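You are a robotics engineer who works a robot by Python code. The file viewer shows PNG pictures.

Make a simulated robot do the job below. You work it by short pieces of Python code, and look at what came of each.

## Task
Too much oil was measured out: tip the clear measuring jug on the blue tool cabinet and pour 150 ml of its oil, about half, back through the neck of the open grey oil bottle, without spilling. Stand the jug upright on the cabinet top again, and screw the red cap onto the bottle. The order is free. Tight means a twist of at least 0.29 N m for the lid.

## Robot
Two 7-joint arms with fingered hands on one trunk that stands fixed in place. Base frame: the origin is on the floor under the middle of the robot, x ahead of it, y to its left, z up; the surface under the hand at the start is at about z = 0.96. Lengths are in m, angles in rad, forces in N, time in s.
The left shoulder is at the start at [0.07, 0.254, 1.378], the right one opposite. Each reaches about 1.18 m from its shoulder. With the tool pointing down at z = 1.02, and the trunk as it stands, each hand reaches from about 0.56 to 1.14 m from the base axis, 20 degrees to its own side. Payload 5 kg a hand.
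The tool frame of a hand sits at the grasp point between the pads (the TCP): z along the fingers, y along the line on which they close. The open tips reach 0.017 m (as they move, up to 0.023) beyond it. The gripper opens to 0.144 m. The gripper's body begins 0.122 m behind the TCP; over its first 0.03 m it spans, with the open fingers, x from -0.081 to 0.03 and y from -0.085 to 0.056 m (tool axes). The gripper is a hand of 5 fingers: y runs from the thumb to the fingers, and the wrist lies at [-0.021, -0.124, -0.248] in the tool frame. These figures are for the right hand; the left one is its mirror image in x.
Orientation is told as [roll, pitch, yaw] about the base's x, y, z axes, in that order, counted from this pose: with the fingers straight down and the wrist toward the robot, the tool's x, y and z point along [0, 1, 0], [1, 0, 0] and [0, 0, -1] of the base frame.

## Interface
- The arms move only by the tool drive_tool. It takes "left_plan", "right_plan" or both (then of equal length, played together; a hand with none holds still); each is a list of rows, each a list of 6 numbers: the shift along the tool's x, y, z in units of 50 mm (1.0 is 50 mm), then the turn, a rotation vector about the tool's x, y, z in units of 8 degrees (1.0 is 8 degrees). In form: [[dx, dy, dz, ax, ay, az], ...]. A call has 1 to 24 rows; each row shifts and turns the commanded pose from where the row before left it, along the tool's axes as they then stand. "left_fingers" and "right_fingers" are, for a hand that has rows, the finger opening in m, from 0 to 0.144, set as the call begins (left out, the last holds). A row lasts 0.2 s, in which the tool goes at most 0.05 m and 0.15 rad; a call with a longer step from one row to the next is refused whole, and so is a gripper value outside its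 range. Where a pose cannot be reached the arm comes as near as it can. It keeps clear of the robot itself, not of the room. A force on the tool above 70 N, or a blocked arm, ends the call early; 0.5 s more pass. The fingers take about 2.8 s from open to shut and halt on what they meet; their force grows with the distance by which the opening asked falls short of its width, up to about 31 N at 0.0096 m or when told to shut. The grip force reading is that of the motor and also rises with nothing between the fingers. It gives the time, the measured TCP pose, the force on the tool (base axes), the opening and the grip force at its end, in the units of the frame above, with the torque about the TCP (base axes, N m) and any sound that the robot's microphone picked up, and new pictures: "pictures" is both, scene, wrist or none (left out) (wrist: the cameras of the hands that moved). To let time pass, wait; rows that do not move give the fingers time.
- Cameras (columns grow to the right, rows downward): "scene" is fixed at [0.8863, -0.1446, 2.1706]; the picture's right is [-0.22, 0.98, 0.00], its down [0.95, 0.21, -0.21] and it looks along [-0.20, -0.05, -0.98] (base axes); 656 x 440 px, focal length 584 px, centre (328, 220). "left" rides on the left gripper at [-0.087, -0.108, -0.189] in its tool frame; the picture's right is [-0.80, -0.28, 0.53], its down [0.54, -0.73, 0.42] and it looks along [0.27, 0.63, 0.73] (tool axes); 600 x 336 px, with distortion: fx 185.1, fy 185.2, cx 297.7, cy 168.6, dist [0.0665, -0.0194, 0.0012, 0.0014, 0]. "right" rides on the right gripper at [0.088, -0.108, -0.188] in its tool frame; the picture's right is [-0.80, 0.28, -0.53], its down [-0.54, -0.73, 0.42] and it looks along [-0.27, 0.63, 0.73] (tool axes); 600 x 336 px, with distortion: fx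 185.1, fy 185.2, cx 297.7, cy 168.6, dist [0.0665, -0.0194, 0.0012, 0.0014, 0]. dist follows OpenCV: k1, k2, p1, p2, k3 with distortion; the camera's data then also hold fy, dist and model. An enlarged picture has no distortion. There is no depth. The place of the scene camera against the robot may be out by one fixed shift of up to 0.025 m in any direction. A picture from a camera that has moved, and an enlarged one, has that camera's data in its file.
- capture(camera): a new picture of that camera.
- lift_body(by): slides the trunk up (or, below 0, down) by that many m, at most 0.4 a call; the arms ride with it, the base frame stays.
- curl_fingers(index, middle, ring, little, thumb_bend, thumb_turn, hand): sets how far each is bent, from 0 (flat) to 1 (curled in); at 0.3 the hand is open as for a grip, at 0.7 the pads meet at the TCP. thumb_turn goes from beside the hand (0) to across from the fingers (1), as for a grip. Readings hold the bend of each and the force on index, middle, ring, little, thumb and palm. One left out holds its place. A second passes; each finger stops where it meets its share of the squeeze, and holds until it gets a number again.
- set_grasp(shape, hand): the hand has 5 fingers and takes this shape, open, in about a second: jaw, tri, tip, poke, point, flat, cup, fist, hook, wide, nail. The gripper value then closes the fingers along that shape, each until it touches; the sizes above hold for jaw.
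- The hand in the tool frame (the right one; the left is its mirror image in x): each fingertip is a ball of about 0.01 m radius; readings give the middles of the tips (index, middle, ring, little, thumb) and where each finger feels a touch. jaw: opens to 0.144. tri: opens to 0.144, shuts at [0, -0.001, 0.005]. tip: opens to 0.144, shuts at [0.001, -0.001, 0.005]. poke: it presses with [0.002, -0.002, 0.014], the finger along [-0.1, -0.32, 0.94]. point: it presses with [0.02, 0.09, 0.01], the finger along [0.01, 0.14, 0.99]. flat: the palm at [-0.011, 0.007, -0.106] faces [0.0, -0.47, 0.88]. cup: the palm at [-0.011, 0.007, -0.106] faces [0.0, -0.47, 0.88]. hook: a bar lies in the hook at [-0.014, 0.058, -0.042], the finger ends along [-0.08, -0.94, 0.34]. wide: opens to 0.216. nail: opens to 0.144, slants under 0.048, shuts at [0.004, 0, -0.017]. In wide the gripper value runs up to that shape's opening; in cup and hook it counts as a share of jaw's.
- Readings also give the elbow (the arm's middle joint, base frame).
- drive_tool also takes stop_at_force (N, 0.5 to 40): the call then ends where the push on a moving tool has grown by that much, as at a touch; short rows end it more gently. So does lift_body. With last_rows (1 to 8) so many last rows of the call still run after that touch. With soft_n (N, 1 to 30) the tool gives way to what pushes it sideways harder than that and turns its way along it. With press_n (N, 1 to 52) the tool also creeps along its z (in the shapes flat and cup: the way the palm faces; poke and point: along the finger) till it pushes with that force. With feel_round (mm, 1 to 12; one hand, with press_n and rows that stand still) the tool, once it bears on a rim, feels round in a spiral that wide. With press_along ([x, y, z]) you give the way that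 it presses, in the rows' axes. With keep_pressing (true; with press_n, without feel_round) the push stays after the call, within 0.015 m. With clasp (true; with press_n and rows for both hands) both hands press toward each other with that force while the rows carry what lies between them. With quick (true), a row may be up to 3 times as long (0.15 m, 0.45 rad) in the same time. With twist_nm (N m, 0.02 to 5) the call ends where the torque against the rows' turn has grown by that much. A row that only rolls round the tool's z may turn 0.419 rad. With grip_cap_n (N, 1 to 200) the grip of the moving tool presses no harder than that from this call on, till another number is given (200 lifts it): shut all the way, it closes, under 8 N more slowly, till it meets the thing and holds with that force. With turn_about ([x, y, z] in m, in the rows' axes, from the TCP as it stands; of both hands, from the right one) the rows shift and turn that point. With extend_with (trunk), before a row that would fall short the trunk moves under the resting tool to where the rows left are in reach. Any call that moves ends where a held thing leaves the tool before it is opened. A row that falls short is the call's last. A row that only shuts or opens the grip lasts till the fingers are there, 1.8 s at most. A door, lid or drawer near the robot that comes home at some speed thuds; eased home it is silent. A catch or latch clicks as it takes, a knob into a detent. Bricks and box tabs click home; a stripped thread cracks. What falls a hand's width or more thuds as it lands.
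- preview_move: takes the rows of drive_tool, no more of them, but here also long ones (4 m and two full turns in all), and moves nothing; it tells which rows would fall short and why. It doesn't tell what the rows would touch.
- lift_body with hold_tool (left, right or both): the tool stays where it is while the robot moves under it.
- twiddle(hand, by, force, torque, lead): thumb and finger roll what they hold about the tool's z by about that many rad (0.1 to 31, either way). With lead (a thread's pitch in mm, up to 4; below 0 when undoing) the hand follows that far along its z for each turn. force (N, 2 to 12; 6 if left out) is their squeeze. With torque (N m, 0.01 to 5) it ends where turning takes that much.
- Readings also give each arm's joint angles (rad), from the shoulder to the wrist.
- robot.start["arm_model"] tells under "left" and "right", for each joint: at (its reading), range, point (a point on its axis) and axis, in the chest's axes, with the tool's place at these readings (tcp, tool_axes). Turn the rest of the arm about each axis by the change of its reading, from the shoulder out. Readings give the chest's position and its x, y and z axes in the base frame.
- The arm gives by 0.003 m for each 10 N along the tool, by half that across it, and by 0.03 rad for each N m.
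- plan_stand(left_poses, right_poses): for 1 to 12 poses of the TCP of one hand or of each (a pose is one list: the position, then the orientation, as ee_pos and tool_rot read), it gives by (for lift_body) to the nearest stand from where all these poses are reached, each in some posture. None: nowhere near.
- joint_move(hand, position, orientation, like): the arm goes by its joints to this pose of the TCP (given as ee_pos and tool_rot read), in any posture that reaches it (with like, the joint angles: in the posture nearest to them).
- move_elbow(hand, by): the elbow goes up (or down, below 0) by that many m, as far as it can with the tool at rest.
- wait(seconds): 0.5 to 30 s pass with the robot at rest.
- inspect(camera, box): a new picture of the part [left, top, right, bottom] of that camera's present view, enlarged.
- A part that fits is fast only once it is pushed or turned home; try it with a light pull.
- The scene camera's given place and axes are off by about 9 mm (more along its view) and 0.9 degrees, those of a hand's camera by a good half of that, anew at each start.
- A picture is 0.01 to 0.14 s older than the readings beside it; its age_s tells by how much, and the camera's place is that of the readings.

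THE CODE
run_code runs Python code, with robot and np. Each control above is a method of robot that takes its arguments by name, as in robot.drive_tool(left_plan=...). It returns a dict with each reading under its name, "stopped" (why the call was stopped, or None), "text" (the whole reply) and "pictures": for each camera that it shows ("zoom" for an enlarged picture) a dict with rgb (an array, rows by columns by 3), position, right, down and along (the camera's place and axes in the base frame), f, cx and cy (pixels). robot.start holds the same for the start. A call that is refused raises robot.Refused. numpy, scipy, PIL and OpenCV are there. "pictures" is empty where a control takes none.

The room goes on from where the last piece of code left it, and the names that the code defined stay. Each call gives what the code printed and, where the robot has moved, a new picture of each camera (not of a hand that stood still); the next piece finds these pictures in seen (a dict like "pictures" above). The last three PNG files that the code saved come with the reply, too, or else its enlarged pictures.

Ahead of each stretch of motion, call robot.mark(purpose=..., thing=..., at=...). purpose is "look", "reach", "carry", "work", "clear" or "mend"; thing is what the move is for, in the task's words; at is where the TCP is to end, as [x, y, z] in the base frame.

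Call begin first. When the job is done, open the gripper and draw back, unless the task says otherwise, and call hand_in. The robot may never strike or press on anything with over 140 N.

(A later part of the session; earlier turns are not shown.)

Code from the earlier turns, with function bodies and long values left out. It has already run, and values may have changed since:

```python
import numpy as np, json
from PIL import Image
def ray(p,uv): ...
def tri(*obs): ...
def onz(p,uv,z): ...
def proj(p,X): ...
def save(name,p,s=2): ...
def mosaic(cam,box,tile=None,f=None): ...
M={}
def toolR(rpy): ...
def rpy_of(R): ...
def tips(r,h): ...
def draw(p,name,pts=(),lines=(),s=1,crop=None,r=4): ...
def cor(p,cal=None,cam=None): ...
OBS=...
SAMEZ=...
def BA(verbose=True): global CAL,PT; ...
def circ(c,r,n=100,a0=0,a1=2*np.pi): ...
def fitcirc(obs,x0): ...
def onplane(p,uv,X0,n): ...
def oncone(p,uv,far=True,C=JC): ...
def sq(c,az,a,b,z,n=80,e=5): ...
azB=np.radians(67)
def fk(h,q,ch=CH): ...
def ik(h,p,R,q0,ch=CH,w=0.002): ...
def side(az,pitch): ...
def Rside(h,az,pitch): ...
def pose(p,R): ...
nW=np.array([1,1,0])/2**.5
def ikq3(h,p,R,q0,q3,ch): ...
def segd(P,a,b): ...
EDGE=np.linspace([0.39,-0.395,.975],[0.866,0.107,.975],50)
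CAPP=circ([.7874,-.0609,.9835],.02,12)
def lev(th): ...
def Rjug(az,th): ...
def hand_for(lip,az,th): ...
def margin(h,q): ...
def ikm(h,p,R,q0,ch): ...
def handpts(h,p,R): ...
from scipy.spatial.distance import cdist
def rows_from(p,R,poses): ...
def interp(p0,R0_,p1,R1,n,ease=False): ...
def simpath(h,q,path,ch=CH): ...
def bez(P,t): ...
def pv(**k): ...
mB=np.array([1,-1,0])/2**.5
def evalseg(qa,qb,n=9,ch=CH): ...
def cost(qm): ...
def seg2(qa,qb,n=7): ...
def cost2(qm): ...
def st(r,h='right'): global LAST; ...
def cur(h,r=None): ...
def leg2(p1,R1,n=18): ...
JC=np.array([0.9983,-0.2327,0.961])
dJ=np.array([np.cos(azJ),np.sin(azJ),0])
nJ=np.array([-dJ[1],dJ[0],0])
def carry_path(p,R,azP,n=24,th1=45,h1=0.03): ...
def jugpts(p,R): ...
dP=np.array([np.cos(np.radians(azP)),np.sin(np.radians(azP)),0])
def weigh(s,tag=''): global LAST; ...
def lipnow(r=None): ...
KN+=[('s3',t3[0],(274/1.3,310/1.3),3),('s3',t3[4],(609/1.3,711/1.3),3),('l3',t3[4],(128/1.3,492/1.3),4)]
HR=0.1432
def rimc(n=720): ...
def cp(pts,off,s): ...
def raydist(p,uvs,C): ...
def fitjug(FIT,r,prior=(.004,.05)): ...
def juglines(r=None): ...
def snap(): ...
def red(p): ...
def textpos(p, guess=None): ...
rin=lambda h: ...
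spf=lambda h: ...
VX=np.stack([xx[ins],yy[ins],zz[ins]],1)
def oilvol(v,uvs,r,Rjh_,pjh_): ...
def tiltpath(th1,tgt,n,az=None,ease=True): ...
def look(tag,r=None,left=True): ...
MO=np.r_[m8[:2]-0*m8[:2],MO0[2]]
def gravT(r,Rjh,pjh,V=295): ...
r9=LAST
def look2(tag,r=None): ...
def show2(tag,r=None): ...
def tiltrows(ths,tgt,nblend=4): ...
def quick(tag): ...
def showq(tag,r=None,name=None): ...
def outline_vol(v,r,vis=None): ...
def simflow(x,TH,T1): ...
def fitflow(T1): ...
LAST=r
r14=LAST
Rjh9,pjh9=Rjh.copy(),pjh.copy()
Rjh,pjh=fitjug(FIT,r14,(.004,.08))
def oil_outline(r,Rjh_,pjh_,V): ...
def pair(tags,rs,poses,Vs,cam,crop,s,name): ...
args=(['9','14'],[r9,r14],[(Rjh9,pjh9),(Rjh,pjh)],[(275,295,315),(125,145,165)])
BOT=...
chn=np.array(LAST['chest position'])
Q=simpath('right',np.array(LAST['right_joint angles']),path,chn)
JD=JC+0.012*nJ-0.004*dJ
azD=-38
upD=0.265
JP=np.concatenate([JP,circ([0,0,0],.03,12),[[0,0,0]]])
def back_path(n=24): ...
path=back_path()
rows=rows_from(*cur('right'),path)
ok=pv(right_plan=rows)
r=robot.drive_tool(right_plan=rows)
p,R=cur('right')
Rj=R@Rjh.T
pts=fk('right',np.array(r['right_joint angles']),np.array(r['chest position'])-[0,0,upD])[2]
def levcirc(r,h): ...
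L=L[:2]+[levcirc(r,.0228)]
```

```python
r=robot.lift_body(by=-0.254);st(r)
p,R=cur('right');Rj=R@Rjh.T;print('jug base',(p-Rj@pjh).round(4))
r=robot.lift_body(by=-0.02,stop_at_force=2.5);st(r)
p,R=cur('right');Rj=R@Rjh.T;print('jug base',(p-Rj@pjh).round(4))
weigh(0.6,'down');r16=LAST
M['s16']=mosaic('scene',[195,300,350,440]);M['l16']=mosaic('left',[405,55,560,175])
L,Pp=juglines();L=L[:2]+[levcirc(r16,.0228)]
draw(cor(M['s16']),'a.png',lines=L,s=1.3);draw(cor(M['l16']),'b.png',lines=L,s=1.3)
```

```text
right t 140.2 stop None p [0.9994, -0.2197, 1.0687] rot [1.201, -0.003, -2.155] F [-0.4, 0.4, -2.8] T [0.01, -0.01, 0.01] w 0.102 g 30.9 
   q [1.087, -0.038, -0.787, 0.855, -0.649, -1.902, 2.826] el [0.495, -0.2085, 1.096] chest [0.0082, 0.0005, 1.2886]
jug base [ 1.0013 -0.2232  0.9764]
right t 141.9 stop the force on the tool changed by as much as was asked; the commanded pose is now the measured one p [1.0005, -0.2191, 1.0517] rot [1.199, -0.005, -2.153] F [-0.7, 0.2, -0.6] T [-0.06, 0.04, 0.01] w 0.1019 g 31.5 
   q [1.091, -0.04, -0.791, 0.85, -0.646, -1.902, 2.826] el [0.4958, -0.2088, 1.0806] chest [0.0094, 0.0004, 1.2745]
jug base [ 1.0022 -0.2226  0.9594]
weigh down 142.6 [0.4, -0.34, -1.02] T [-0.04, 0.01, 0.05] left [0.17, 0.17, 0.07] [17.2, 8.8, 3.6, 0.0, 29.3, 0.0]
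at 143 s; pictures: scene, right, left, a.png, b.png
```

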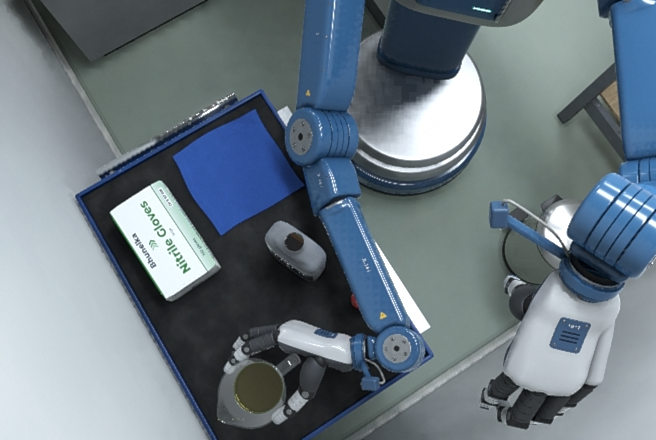

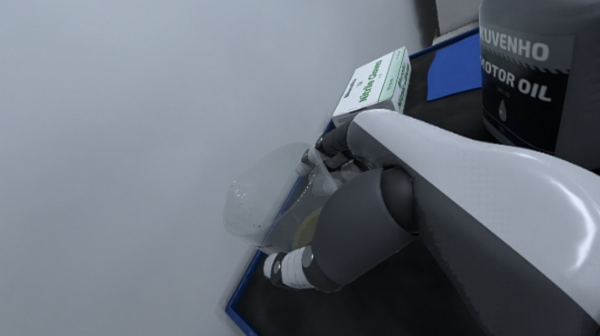

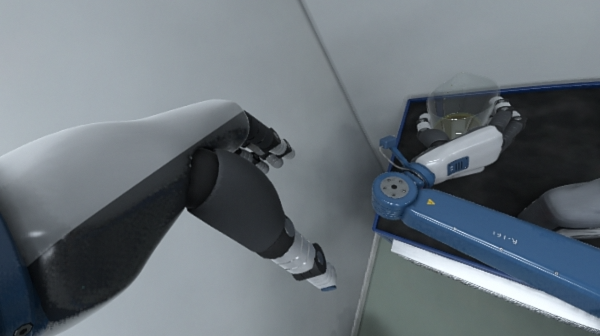

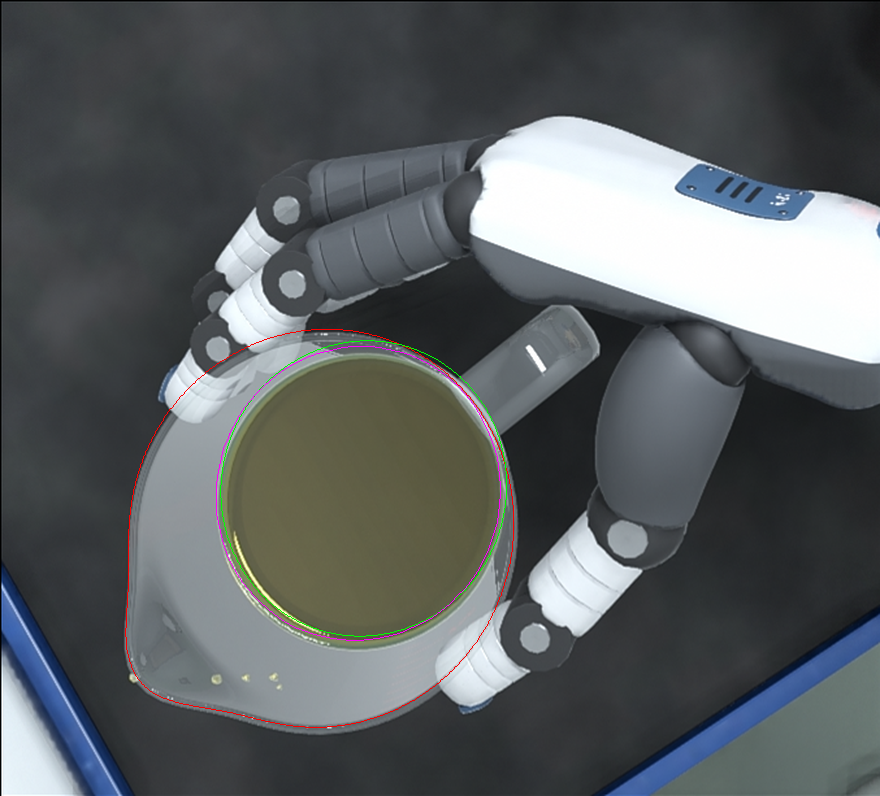

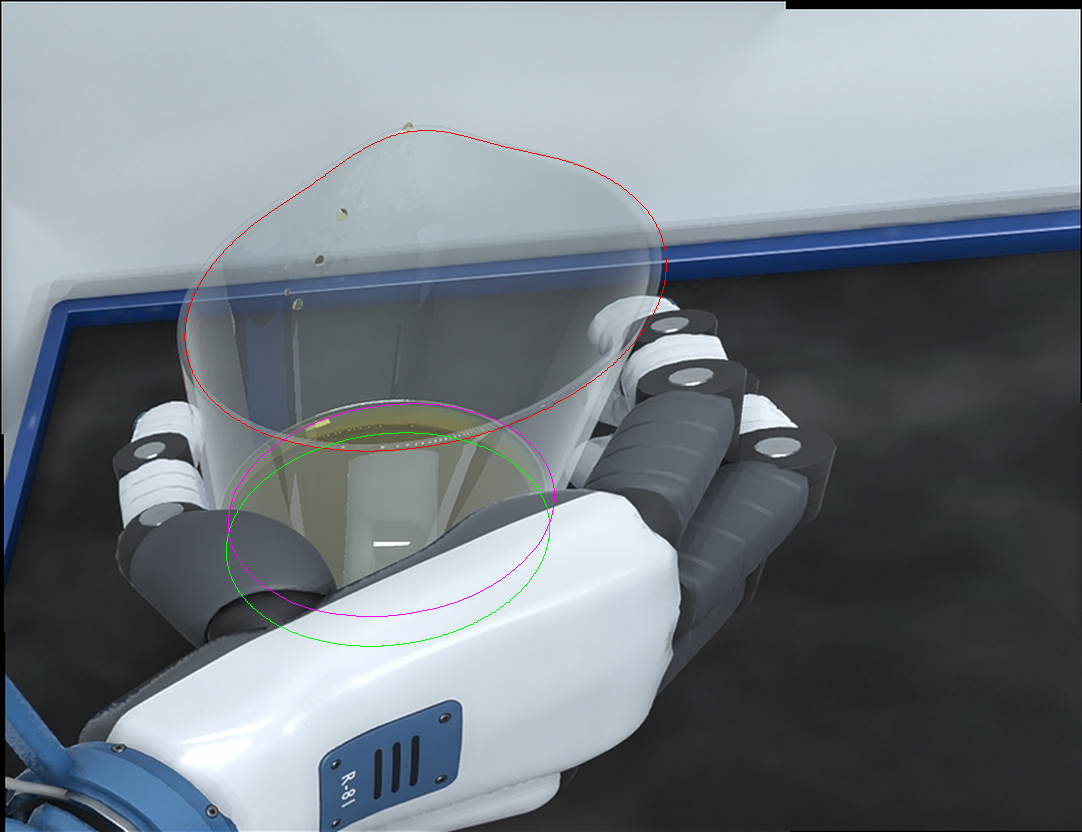

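```python
CAP=np.array([0.7889,-0.0597,0.981])
def Rdown(psi): return toolR([0,0,np.radians(psi)])
ql=np.array(LAST['left_joint angles']);ch0=np.array(LAST['chest position']);plh,Rlh=cur('left')
for up in [0.18,0.24]:
    ch=ch0+[0,0,up]
    p0=plh+[0,0,up];pc=np.r_[CAP[:2],.97];pm_=MO+[0,0,.01]
    path=interp(p0,Rlh,pc,Rdown(0),12)+[(pc+[0,0,.12],Rdown(10)),(pc+[-.01,-.03,.24],Rdown(30)),(pm_+[0,0,.04],Rdown(55)),(pm_,Rdown(70))]+[(pm_,Rdown(a)) for a in range(55,-200,-15)]
    Q=simpath('left',ql,path,ch);print('up',up)
    for i in [11,15]+list(range(17,len(path),2)):
        q,e=Q[i];print('  ',round(np.degrees(rpy_of(path[i][1])[2])),q.round(2),round(e,4),fk('left',q,ch)[2][3].round(2))
```

```text
up 0.18
   0 [ 0.8   0.18 -1.02  1.51  0.23 -1.44  0.99] 0.0 [0.42 0.31 1.14]
   70 [ 1.58 -0.3  -1.66  0.97  1.21 -2.01  2.41] 0.0 [0.51 0.08 1.46]
   40 [ 1.63 -0.15 -1.7   1.28  1.11 -1.79  2.09] 0.0 [0.53 0.15 1.48]
   10 [ 1.66 -0.01 -1.73  1.49  1.02 -1.51  1.74] 0.0 [0.54 0.22 1.49]
   -20 [ 1.65  0.12 -1.72  1.58  1.03 -1.18  1.28] 0.0 [0.54 0.28 1.49]
   -50 [ 1.61  0.2  -1.68  1.54  1.26 -0.91  0.6 ] 0.0 [0.54 0.31 1.47]
   -80 [ 1.49  0.18 -1.51  1.37  1.64 -0.97 -0.26] 0.0 [0.54 0.31 1.42]
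   -110 [ 1.43  0.06 -1.39  1.09  1.89 -1.27 -0.97] 0.0 [0.54 0.25 1.4 ]
   -140 [ 1.46 -0.15 -1.36  0.71  1.97 -1.64 -1.56] 0.0 [0.53 0.15 1.41]
   -170 [ 1.54 -0.4  -1.57  0.27  2.05 -1.94 -2.21] 0.0097 [0.49 0.04 1.44]
up 0.24
   0 [ 0.75  0.17 -1.04  1.43  0.18 -1.34  1.  ] 0.0 [0.4  0.31 1.19]
   70 [ 1.44 -0.3  -1.6   0.95  1.04 -2.01  2.39] 0.0 [0.5  0.08 1.46]
   40 [ 1.49 -0.16 -1.67  1.26  0.97 -1.8   2.09] 0.0 [0.53 0.15 1.48]
   10 [ 1.53 -0.01 -1.71  1.47  0.9  -1.51  1.73] 0.0 [0.54 0.22 1.49]
   -20 [ 1.54  0.12 -1.73  1.57  0.92 -1.17  1.29] 0.0 [0.54 0.28 1.5 ]
   -50 [ 1.53  0.19 -1.7   1.52  1.17 -0.87  0.62] 0.0 [0.54 0.31 1.49]
   -80 [ 1.42  0.18 -1.55  1.35  1.6  -0.91 -0.28] 0.0 [0.53 0.3  1.45]
   -110 [ 1.37  0.05 -1.41  1.07  1.86 -1.22 -1.01] 0.0 [0.53 0.25 1.43]
   -140 [ 1.39 -0.16 -1.39  0.67  1.94 -1.6  -1.62] 0.0 [0.52 0.15 1.44]
   -170 [ 1.46 -0.4  -1.57  0.26  1.99 -1.88 -2.24] 0.0123 [0.49 0.04 1.47]
at 143 s; pictures: none, as the robot has not moved
```

```python
p,R=cur('right');dD=np.array([np.cos(np.radians(azD)),np.sin(np.radians(azD)),0])
path=[(p,R)]*5+[(p-0.035*k*dD+[0,0,.008*k],R) for k in (.25,.65,1)]
rows=rows_from(p,R,path);ok=pv(right_plan=rows);print(ok);assert ok.startswith('every')
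robot.mark(purpose='clear',thing='measuring jug',at=[float(v) for v in path[-1][0]+[0,0,.22]])
r=robot.drive_tool(right_plan=rows,right_fingers=0.144);st(r);print(r['right_finger forces'])
assert r['stopped'] is None and max(r['right_finger forces'])<0.6
r=robot.lift_body(by=0.22);st(r);r17=r
```

```text
every row is in reach
right t 149.4 stop None p [0.9741, -0.1965, 1.0596] rot [1.201, -0.003, -2.153] F [0.9, 0.9, 0.1] T [0.0, 0.03, -0.01] w 0.137 g 0.1 
   q [1.073, -0.016, -0.859, 0.965, -0.602, -2.0, 2.819] el [0.4913, -0.2189, 1.0741] chest [0.0096, 0.0004, 1.2751]
[0.0, 0.0, 0.0, 0.1, 0.1, 0.1]
right t 152.9 stop None p [0.9741, -0.1967, 1.2788] rot [1.199, -0.003, -2.155] F [-0.8, -0.1, -0.4] T [0.0, 0.02, -0.01] w 0.137 g 0.0 
   q [1.072, -0.012, -0.862, 0.972, -0.599, -2.007, 2.817] el [0.4929, -0.2191, 1.2921] chest [0.0116, -0.0006, 1.4946]
at 153 s; pictures: scene, right, left
```

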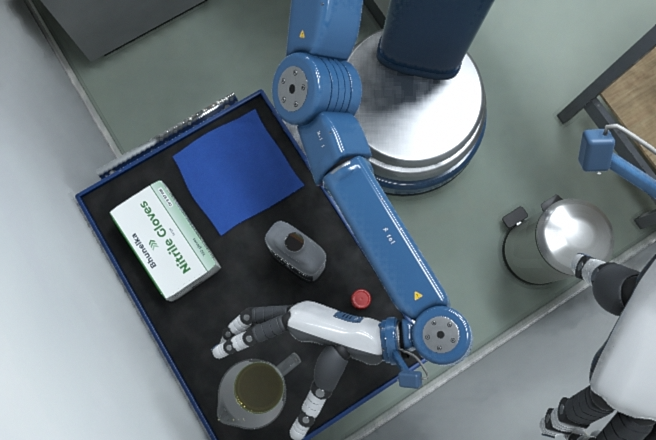

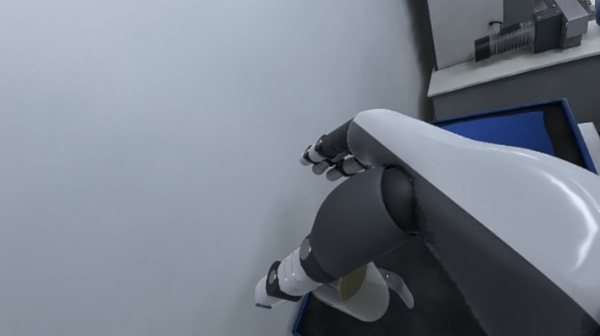

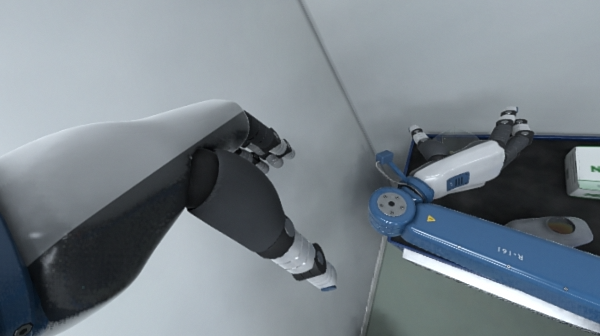

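```python
M['s17']=mosaic('scene',[250,205,390,320])
azB=np.radians(67.5)
draw(cor(M['s17']),'a.png',lines=[sq(MO,azB,.0555,.028,1.105),circ(MO,.0169),circ(CAP,.019)],s=1.6)
def handfull(h,p,R,w=0.144):
    s=1 if h=='right' else -1;t=w/2+.01
    S_=[]
    for x_,zt in [(.009,.005),(-.016,.006),(-.039,0),(-.061,-.022)]:
        S_+=[(x_,t,zt,.011),(x_,t*.7+.022,-.02,.012),(x_,t*.45+.032,-.055,.013),(x_,.035,-.095,.016)]
    S_+=[(0,-t,.004,.011),(0,-t*.75-.016,-.03,.013),(.003,-t*.45-.03,-.065,.015),(.008,-.047,-.10,.024)]
    S_+=[(x_,y,z,.022) for x_ in (.01,-.025,-.06) for y,z in [(.02,-.115),(-.015,-.14),(-.05,-.165)]]
    S_+=[(-.021,-.085,-.195,.045),(-.021,-.124,-.248,.06),(.095,-.115,-.2,.028),(.04,-.10,-.2,.012)]
    S_=np.array(S_);return p+(S_[:,:3]*[s,1,1])@R.T,S_[:,3]
def clr(A,P): return (cdist(A[0],P).min(1)-A[1]).min()
def clr2(A,B): return (cdist(A[0],B[0])-A[1][:,None]-B[1][None]).min()
def armfull(h,q,ch):
    pts=fk(h,q,ch)[2];P=np.r_[np.linspace(pts[1],pts[3],8),np.linspace(pts[3],pts[5],10)];return P,np.r_[[.06]*8,[.06,.055],[.047]*8]
def cat(*A): return np.concatenate([a[0] for a in A]),np.concatenate([a[1] for a in A])
BOT=np.concatenate([sq(MO,azB,.057,.029,z,60) for z in np.arange(.97,1.111,.007)]+[sq(MO,azB,.047,.025,1.125,40,3),sq(MO,azB,.035,.022,1.14,30,3),circ(MO-[0,0,.015],.022,16),circ(MO,.017,16),circ(MO+[0,0,.015],.019,16)])
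bc=np.array([[.8767,-.4343],[.738,-.588],[.645,-.508],[.788,-.352]])
BOX=np.concatenate([np.c_[np.linspace(bc[i],bc[(i+1)%4],20),np.full(20,z)] for i in range(4) for z in (.98,1.0,1.027)])
JUGP=JD+JP@Rjug(azD,0).T
CABP=np.array([[x_,y,.97] for x_ in np.arange(.38,1.2,.02) for y in np.arange(-.72,.12,.02) if .755<x_-y<1.42 and 0.0<x_+y<.985])
dB=np.array([np.cos(azB),np.sin(azB),0])
RH=Rside('right',67.5,18);PH=np.r_[MO[:2],1.055]-0.008*dB
pr_,Rr_=cur('right');pl_,Rl_=cur('left');ch=np.array(LAST['chest position'])
def ease(t,a=.7): return (1-a)*t+a*(1-np.cos(np.pi*t))/2
n=24;pathR=[];pathL=[]
PHpre=PH-0.035*dB+[0,0,.02];PLpre=np.r_[CAP[:2],1.04];psiC=-10
for k in range(1,n+1):
    s=ease(k/n,.5)
    pathR.append((bez([pr_,(0.88,-0.20,1.34),(0.70,-0.30,1.40),(0.70,-0.31,1.28),PHpre],s),Rside('right',-33.5+101*min(1,s/.75),21.3-3.3*s)))
    s=ease(np.clip((k-3)/(n-3),0,1),.6)
    pathL.append((bez([pl_,(0.81,0.08,1.42),(0.79,-0.05,1.25),PLpre],s),Rdown(psiC*s)))
print(pv(right_plan=rows_from(pr_,Rr_,pathR)));print(pv(left_plan=rows_from(pl_,Rl_,pathL)))
QR=simpath('right',np.array(LAST['right_joint angles']),pathR,ch);QL=simpath('left',np.array(LAST['left_joint angles']),pathL,ch)
for k in range(1,n,2):
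    A=cat(handfull('right',*pathR[k],.11),armfull('right',QR[k][0],ch));B=cat(handfull('left',*pathL[k]),armfull('left',QL[k][0],ch))
    print(k,pathR[k][0].round(2),QR[k][0].round(2),fk('right',QR[k][0],ch)[2][3].round(2),'R: bot %.3f box %.3f jug %.3f cab %.3f | L: bot %.3f jug %.3f wall %.2f| LR %.3f'%(clr(A,BOT),clr(A,BOX),clr(A,JUGP),clr(A,CABP),clr(B,BOT),clr(B,JUGP),.88-(B[0]@nW+B[1]).max(),clr2(A,B)))
A=handfull('right',PH,RH,.085);print('hold',clr(A,BOT),clr(A,BOX),clr(A,CABP));B=handfull('left',np.r_[CAP[:2],.975],Rdown(psiC),.07);print('pick',clr(B,BOT),clr(B,JUGP),clr2(A,B))
print([round(clr2(A,handfull('left',MO+[0,0,.003],Rdown(a),.1)),3) for a in range(70,-170,-20)])
print(np.abs(np.array(rows_from(pr_,Rr_,pathR))).max(0),np.abs(np.array(rows_from(pl_,Rl_,pathL))).max(0))
```

```text
every row is in reach
left hand would fall short: row 13, 14, 15, 16, 17, 18, 19, 20, 21, 22, 23, 24 (row 13: the arm would meet the other arm; short by 0.036 m and 0.017 rad; the last pose is in reach with the trunk moved by 0.05 m; with extend_with the robot looks for a place from which the rows are in reach)
1 [ 0.95 -0.2   1.29] [ 1.01  0.08 -0.88  1.2  -0.58 -2.    2.73] [ 0.48 -0.26  1.27] R: bot 0.105 box 0.249 jug 0.138 cab 0.236 | L: bot 0.489 jug 0.542 wall 0.10| LR 0.153
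3 [ 0.92 -0.21  1.31] [ 0.95  0.21 -0.9   1.48 -0.54 -1.98  2.63] [ 0.46 -0.32  1.24] R: bot 0.094 box 0.248 jug 0.162 cab 0.212 | L: bot 0.479 jug 0.532 wall 0.10| LR 0.163
5 [ 0.89 -0.22  1.32] [ 0.88  0.36 -0.88  1.76 -0.46 -1.91  2.55] [ 0.43 -0.39  1.23] R: bot 0.100 box 0.249 jug 0.192 cab 0.196 | L: bot 0.449 jug 0.500 wall 0.11| LR 0.159
7 [ 0.84 -0.23  1.33] [ 0.79  0.54 -0.83  2.02 -0.32 -1.79  2.49] [ 0.39 -0.47  1.22] R: bot 0.117 box 0.250 jug 0.220 cab 0.197 | L: bot 0.406 jug 0.455 wall 0.12| LR 0.190
9 [ 0.8  -0.25  1.34] [ 0.69  0.75 -0.75  2.21 -0.14 -1.56  2.47] [ 0.32 -0.55  1.23] R: bot 0.140 box 0.249 jug 0.241 cab 0.251 | L: bot 0.352 jug 0.399 wall 0.14| LR 0.185
11 [ 0.76 -0.27  1.33] [ 0.56  1.   -0.67  2.3   0.04 -1.21  2.5 ] [ 0.24 -0.63  1.28] R: bot 0.131 box 0.238 jug 0.249 cab 0.295 | L: bot 0.291 jug 0.334 wall 0.17| LR 0.205
13 [ 0.74 -0.28  1.3 ] [ 0.45  1.22 -0.64  2.27  0.12 -0.77  2.53] [ 0.18 -0.68  1.34] R: bot 0.110 box 0.213 jug 0.242 cab 0.269 | L: bot 0.230 jug 0.265 wall 0.20| LR 0.226
15 [ 0.72 -0.28  1.26] [ 0.41  1.32 -0.69  2.15  0.16 -0.36  2.49] [ 0.15 -0.7   1.38] R: bot 0.089 box 0.175 jug 0.220 cab 0.230 | L: bot 0.179 jug 0.195 wall 0.22| LR 0.197
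17 [ 0.71 -0.28  1.21] [ 0.36  1.28 -0.72  2.06  0.13 -0.19  2.45] [ 0.15 -0.69  1.36] R: bot 0.068 box 0.128 jug 0.197 cab 0.182 | L: bot 0.129 jug 0.135 wall 0.24| LR 0.174
19 [ 0.71 -0.27  1.16] [ 0.25  1.19 -0.66  2.    0.03 -0.16  2.43] [ 0.15 -0.68  1.31] R: bot 0.044 box 0.080 jug 0.177 cab 0.130 | L: bot 0.102 jug 0.097 wall 0.25| LR 0.155
21 [ 0.71 -0.26  1.11] [ 0.2   1.09 -0.64  1.93 -0.03 -0.13  2.4 ] [ 0.15 -0.66  1.27] R: bot 0.026 box 0.043 jug 0.163 cab 0.081 | L: bot 0.086 jug 0.087 wall 0.25| LR 0.147
23 [ 0.72 -0.25  1.08] [ 0.17  1.01 -0.64  1.87 -0.07 -0.1   2.37] [ 0.15 -0.64  1.24] R: bot 0.025 box 0.029 jug 0.158 cab 0.042 | L: bot 0.069 jug 0.087 wall 0.26| LR 0.147
hold 0.013228743929910507 0.049103844811802244 0.023481122062882543
pick 0.05748391946568625 0.10502977006894122 0.09723768211340211
[np.float64(0.056), np.float64(0.057), np.float64(0.058), np.float64(0.067), np.float64(0.079), np.float64(0.072), np.float64(0.066), np.float64(0.06), np.float64(0.055), np.float64(0.054), np.float64(0.053), np.float64(0.053)]
[0.46744768 0.21234711 0.44683461 0.84804585 0.02202523 0.30394832] [0.29691801 0.06323578 0.69200225 0.02150023 0.01430244 0.07985709]
at 157 s; pictures: scene, a.png
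```

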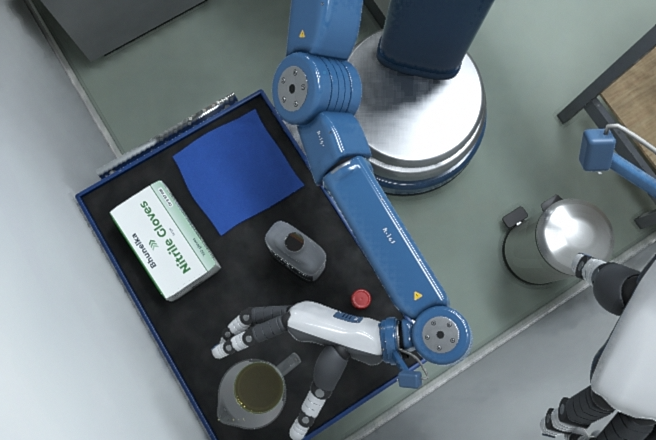

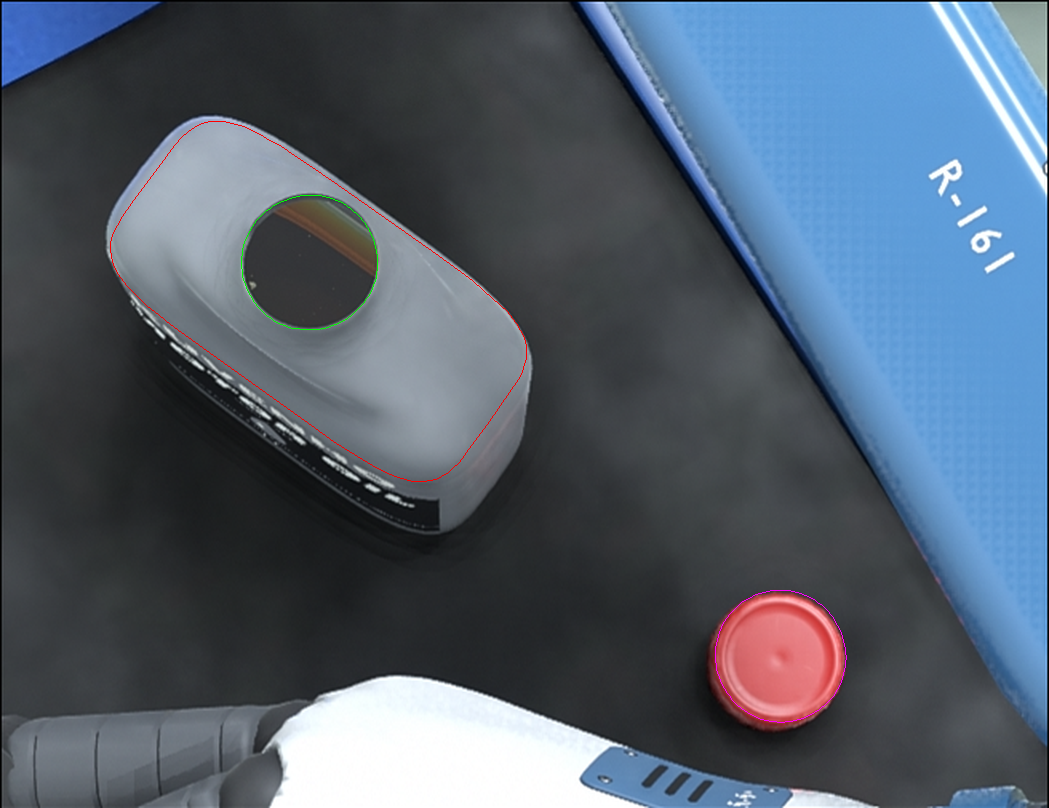

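```python
RH=Rside('right',67.5,25);PH=np.r_[MO[:2],1.052]-0.006*dB
PHpre=PH-0.03*dB+[0,0,.022];PLpre=np.r_[CAP[:2],1.03]
pathR=[];pathL=[]
for k in range(1,n+1):
    s=ease(k/n,.5)
    pathR.append((bez([pr_,(0.88,-0.20,1.31),(0.70,-0.29,1.37),(0.70,-0.30,1.27),PHpre],s),Rside('right',-33.5+101*min(1,s/.75),21.3+3.7*s)))
    s=ease(np.clip((k-3)/(n-3),0,1),.6)
    pathL.append((bez([pl_,(0.81,0.08,1.42),(0.79,-0.05,1.25),PLpre],s),Rdown(psiC*s)))
rR,rL=rows_from(pr_,Rr_,pathR),rows_from(pl_,Rl_,pathL)
txt=robot.preview_move(right_plan=rR,left_plan=rL)['text'];print(txt)
QR=simpath('right',np.array(LAST['right_joint angles']),pathR,ch)
cl=np.array([[clr(cat(handfull('right',*pathR[k],.105),armfull('right',QR[k][0],ch)),X) for X in (BOT,BOX,JUGP,CABP)] for k in range(n)]);print(cl.min(0).round(3),QR[-1][0].round(2))
assert txt.startswith('every') and cl.min()>0.018
robot.mark(purpose='reach',thing='red cap (left hand) and oil bottle (right hand)',at=[float(CAP[0]),float(CAP[1]),0.98])
r=robot.set_grasp(shape='tri',hand='left');print(r['left_fingertips'])
r=robot.drive_tool(right_plan=rR,left_plan=rL,right_fingers=0.105,left_fingers=0.066);st(r);st(r,'left');print(r['left_fingertips'],r['left_bend']);r18=r
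```

```text
every row is in reach
left fingertips at the last pose, as now bent (base frame): [[0.865, -0.083, 1.028], [0.87, -0.058, 1.027], [0.875, -0.036, 1.033], [0.876, -0.014, 1.059], [0.705, -0.046, 1.029]]
right fingertips at the last pose, as now bent (base frame): [[0.798, -0.263, 1.081], [0.795, -0.272, 1.058], [0.79, -0.286, 1.039], [0.775, -0.316, 1.03], [0.644, -0.206, 1.073]]
[0.023 0.033 0.126 0.046] [ 0.29  1.06 -0.77  1.92  0.09 -0.24  2.21]
[[-0.0124, 0.0812, 0.0051], [0.0128, 0.0816, 0.0063], [0.0362, -0.0101, -0.0728], [0.0522, -0.0128, -0.081], [-0.0003, -0.0832, 0.0029]]
right t 166.0 stop None p [0.7213, -0.2395, 1.0749] rot [1.135, -0.002, -0.393] F [0.3, -0.1, -0.3] T [-0.01, 0.04, 0.02] w 0.1063 g 0.1 
   q [0.176, 0.983, -0.588, 1.929, 0.4, -0.278, 1.822] el [0.149, -0.6305, 1.2285] chest [0.0069, -0.0035, 1.4944]
left t 166.0 stop None p [0.7875, -0.0608, 1.0315] rot [-0.001, 0.0, -0.169] F [0.9, -0.1, 0.7] T [0.01, -0.04, 0.0] w 0.0657 g 0.0 
   q [0.986, 0.309, -1.243, 1.58, 0.471, -1.319, 1.014] el [0.4561, 0.3652, 1.2521] chest [0.0069, -0.0035, 1.4944]
[[-0.0116, 0.043, 0.0062], [0.0116, 0.0435, 0.0065], [0.0351, -0.0098, -0.0781], [0.0512, -0.012, -0.0873], [-0.0008, -0.0433, 0.0034]] [0.52, 0.52, 0.95, 0.96, 0.52, 1.0]
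at 166 s; pictures: scene, right, left
```

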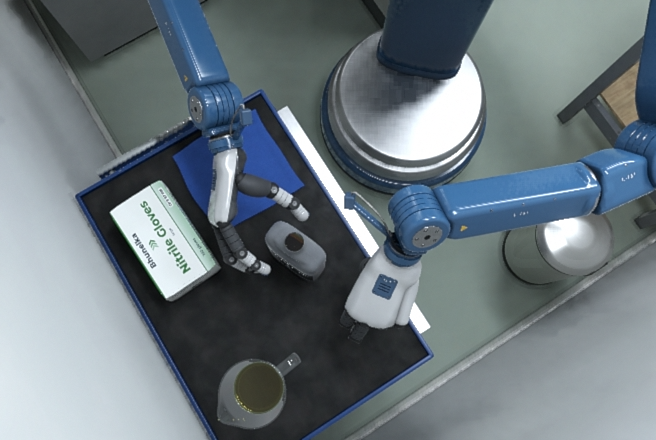

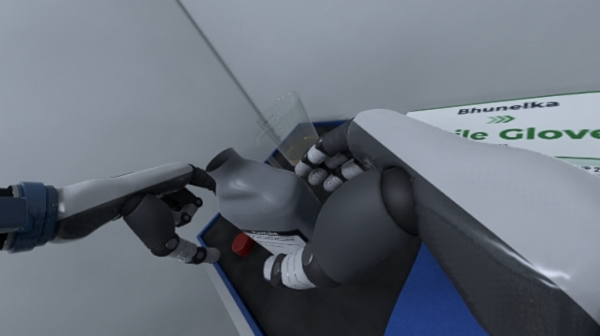

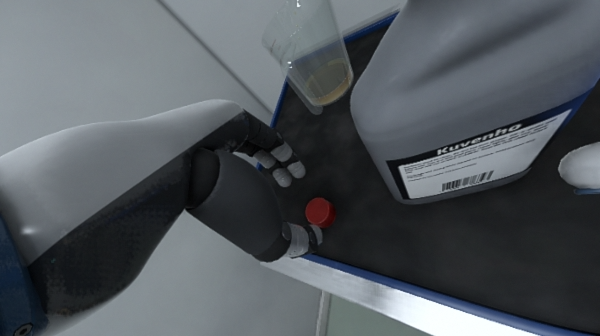

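```python
M['l18']=mosaic('left',[245,130,360,265]);M['r18']=mosaic('right',[165,135,300,285]);M['s18']=mosaic('scene',[205,190,340,290])
L=[circ(CAP,.019),circ(CAP-[0,0,.019],.0195),circ(MO,.0169)]
draw(cor(M['l18']),'a.png',lines=L,pts=tips(r18,'left')[[0,1,4]],s=1.6);draw(cor(M['r18']),'b.png',lines=L,pts=tips(r18,'left')[[0,1,4]],s=1.4);draw(cor(M['s18']),'c.png',lines=L+[sq(MO,azB,.057,.029,1.06)],pts=tips(r18,'right'),s=1.4)
M['s18j']=mosaic('scene',[205,345,315,440]);M['l18j']=mosaic('left',[255,0,365,120]);M['r18j']=mosaic('right',[245,85,325,170])
```

```text
at 166 s; pictures: a.png, b.png, c.png
```

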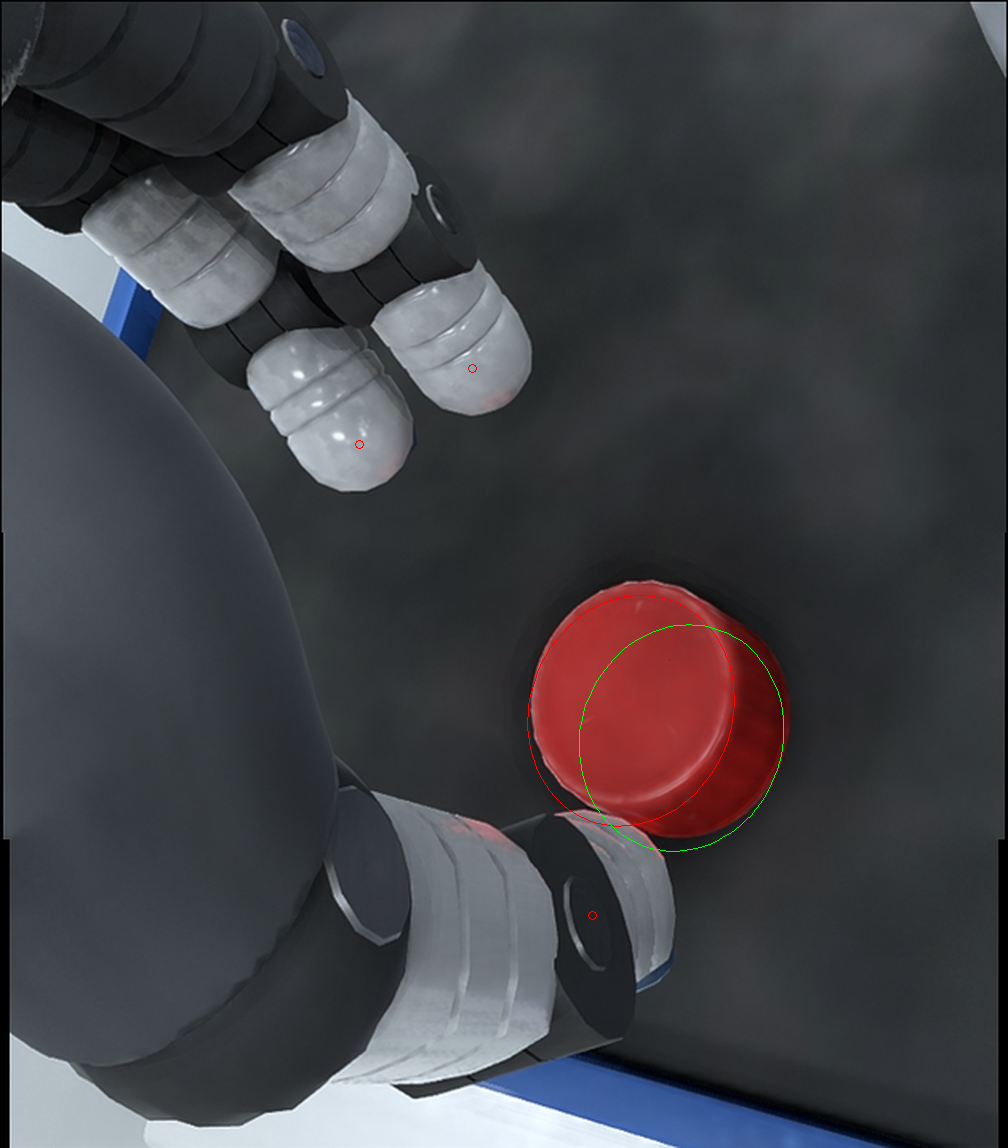

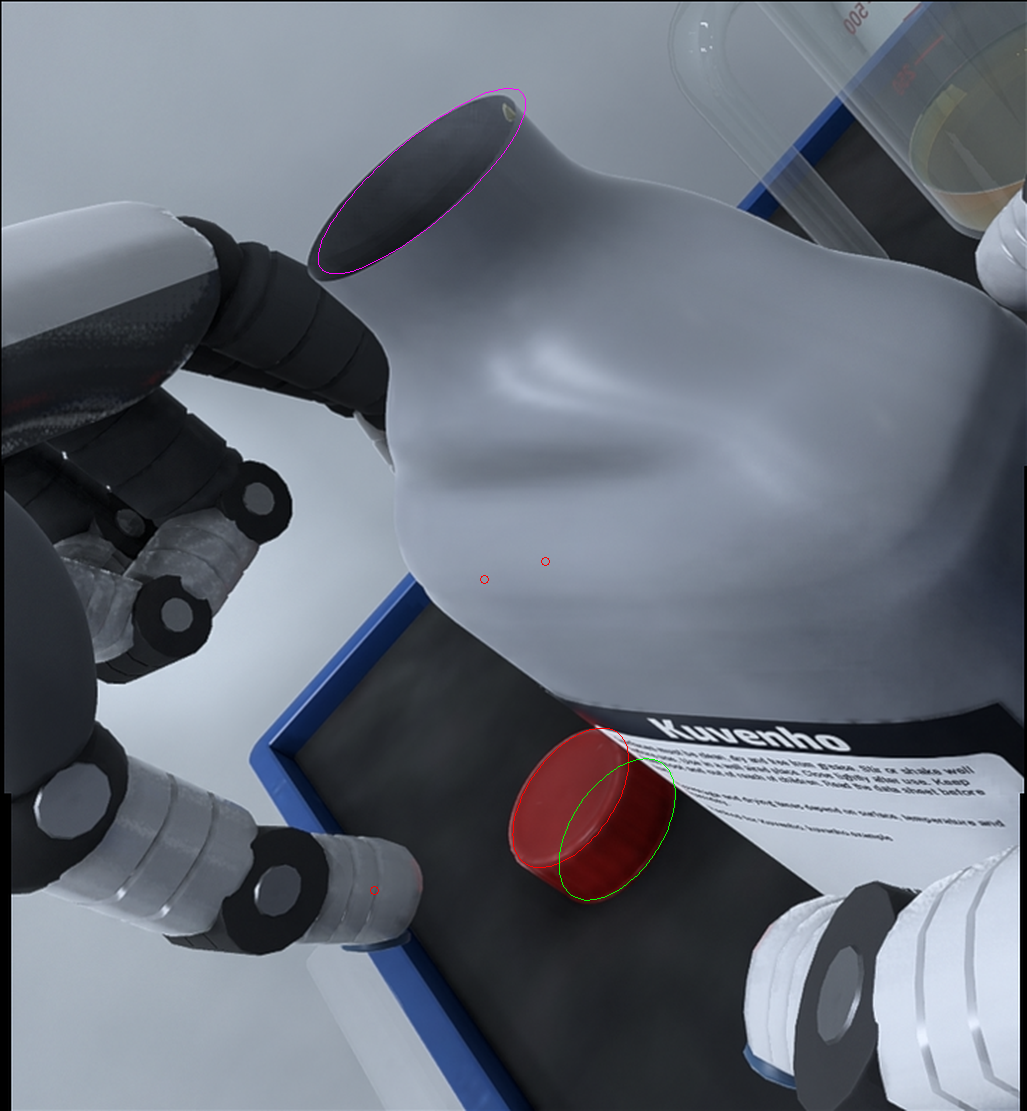

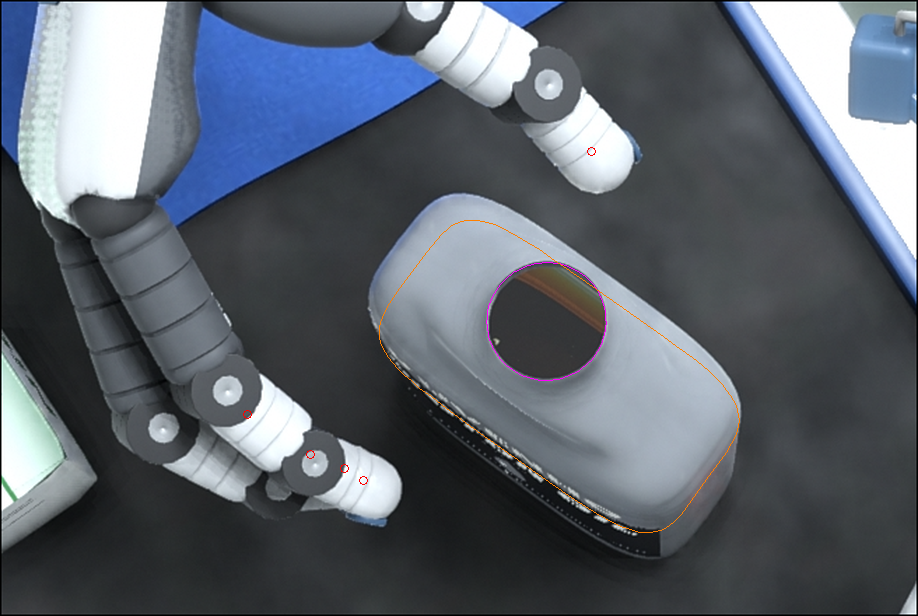

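```python
J2=np.array([1.0035,-0.2215,0.962])
def Vh(h): return (VX[:,2]<h).sum()/1000
L=[circ(J2+[0,0,HR],.0595),circ(J2+[0,0,.0228],rin(.0228)),circ(J2+[0,0,.002],.0502)]
print(Vh(.0228),Vh(.042))
draw(cor(M['s18j']),'a.png',lines=L,s=1.4);draw(cor(M['l18j']),'b.png',lines=L,s=1.8);draw(cor(M['r18j']),'c.png',lines=L,s=1.8)
```

```text
147.58 295.244
at 166 s; pictures: a.png, b.png, c.png
```

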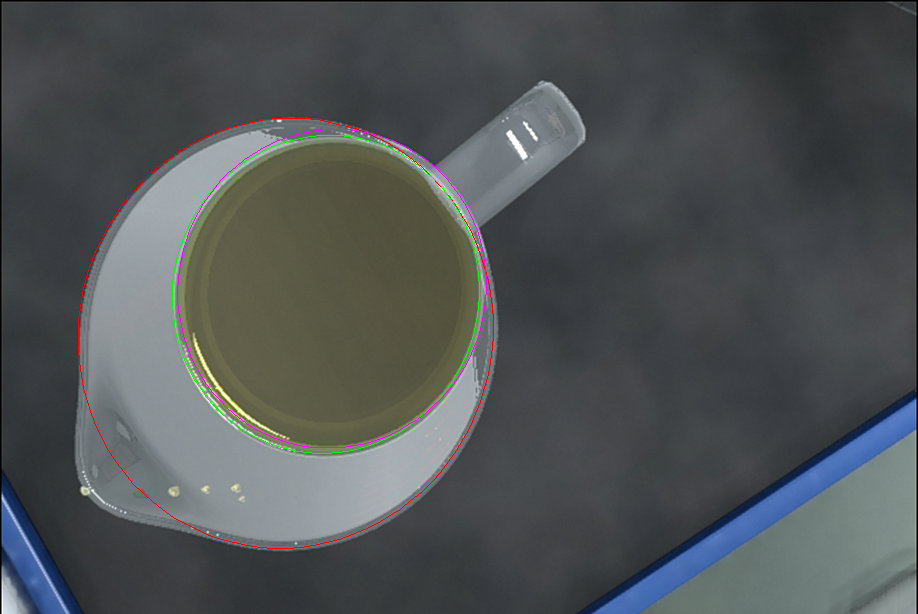

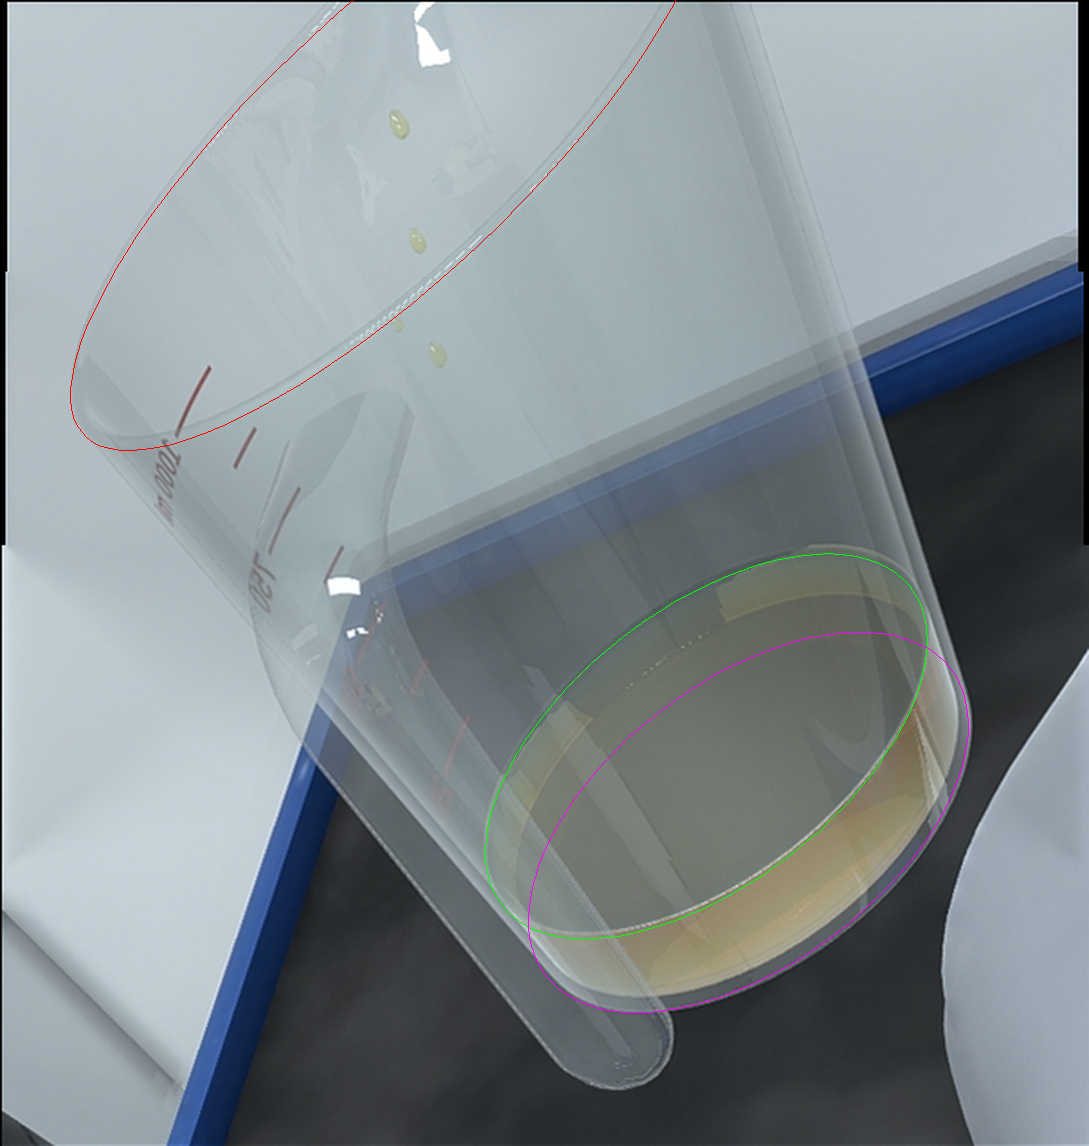

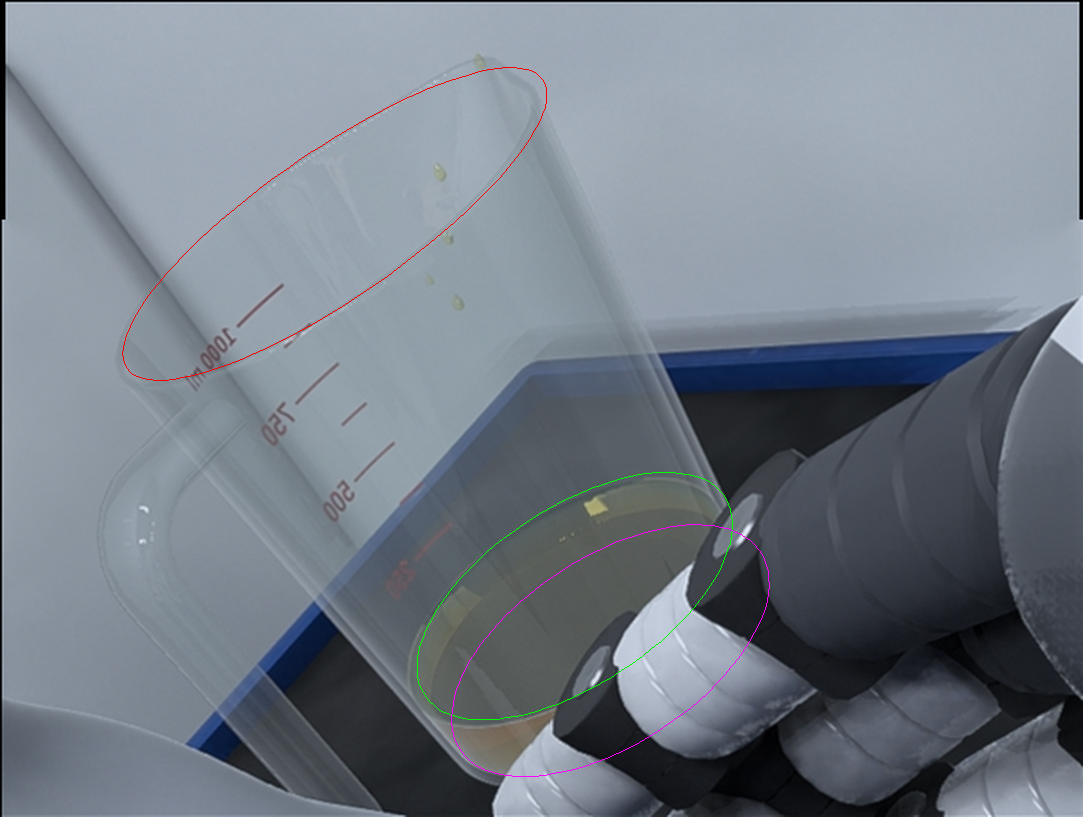

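```python
t18=tips(r18,'left');t18r=tips(r18,'right')
KN+=[('l18',t18[0],(472/1.6,356/1.6),2),('l18',t18[1],(351/1.6,429/1.6),2),('s18',t18r[0],(365/1.4,486/1.4),3),('s18',t18r[4],(598/1.4,158/1.4),3)]
OBS['cap']['l18']=(633/1.6,693/1.6);OBS['cap']['r18']=(569/1.4,797/1.4);OBS['FL']['r18']=(271/1.4,745/1.4)
OBS['mouth2']={'r18':(412/1.4,188/1.4),'s18':(547/1.4,321/1.4)};SAMEZ.append(('mouth','mouth2',.0005))
BA()
print('cap in left tool',(toolR(r18['left_tool_rot']).T@(PT['cap']-r18['left_ee_pos'])).round(4))
print('via left cam only',onz(cor(M['l18']),OBS['cap']['l18'],PT['cap'][2]).round(4))
```

```text
scene [ 0.0126 -0.0061 -0.0022 -0.0159  0.0182 -0.0071] sd [0.0023 0.0025 0.0015 0.0024 0.0022 0.0015]
left [-0.      0.012   0.0041 -0.0003 -0.0025  0.0015] sd [0.0008 0.0008 0.0017 0.0024 0.0026 0.0018]
right [-0.     -0.0016  0.0115 -0.0062  0.0065 -0.0031] sd [0.0007 0.0008 0.0009 0.0013 0.001  0.0013]
FL [0.8674 0.0972 0.9691] [0.0009 0.001  0.0014]
BL [ 1.1824 -0.2167  0.9689] [0.002  0.001  0.0016]
clA [ 0.4381 -0.3735  0.9665] [0.0011 0.001  0.0014]
clB [ 0.5807 -0.2293  0.9669] [0.001  0.0008 0.0014]
clC [ 0.7261 -0.3734  0.9666] [0.001  0.001  0.0016]
clD [ 0.5835 -0.5179  0.9665] [0.001  0.0012 0.0015]
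wR [ 0.4011 -0.3125  0.9289] [0.0011 0.001  0.0014]
wL [0.8094 0.0971 0.9288] [0.001  0.0011 0.0015]
cap [ 0.7884 -0.0607  0.981 ] [0.0007 0.0007 0.0012]
mouth [ 0.7307 -0.211   1.1694] [0.0007 0.0007 0.001 ]
g1 [ 0.6664 -0.5264  1.0256] [0.001  0.0015 0.003 ]
g2 [ 0.8072 -0.3697  1.0253] [0.001  0.001  0.0029]
b1 [ 0.7379 -0.5889  1.0239] [0.0017 0.0032 0.0071]
b2 [ 0.8764 -0.435   1.0258] [0.0016 0.0019 0.0029]
mouth2 [ 0.733  -0.2061  1.1693] [0.0008 0.0008 0.0009]
[('BL', 'r1', (-3.5, -1.8)), ('BL', 'l3', (3.9, 1.5)), ('cap', 'r7', (0.2, -4.4)), ('mouth', 'r0', (-2.6, 3.1)), ('mouth', 'r7', (0.6, -3.4)), ('b2', 's0', (-4.0, -4.8)), ('b2', 'r1', (-2.9, 0.2)), ('tip', 'r0h', (-2.8, -0.2)), ('tip', 'r0h', (-3.3, 6.9)), ('tip', 'l0h', (1.0, -6.9)), ('tip', 'l0h', (-0.5, -5.3)), ('tip', 'l0h', (-2.8, -7.1)), ('tip', 's0', (4.0, -9.2)), ('tip', 's0', (11.3, -7.6)), ('tip', 's0L', (6.9, 8.7)), ('tip', 's0L', (-0.4, -3.5)), ('tip', 's0L', (-2.7, -3.6)), ('tip', 's1', (0.8, 3.4)), ('tip', 's2', (-4.9, 3.6)), ('tip', 's2', (-3.2, 2.1)), ('tip', 'l18', (4.1, 1.8)), ('tip', 's18', (-3.4, -3.6))]
cap in left tool [0.0003 0.0008 0.0505]
via left cam only [ 0.7885 -0.0612  0.981 ]
at 166 s; pictures: none, as the robot has not moved
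```

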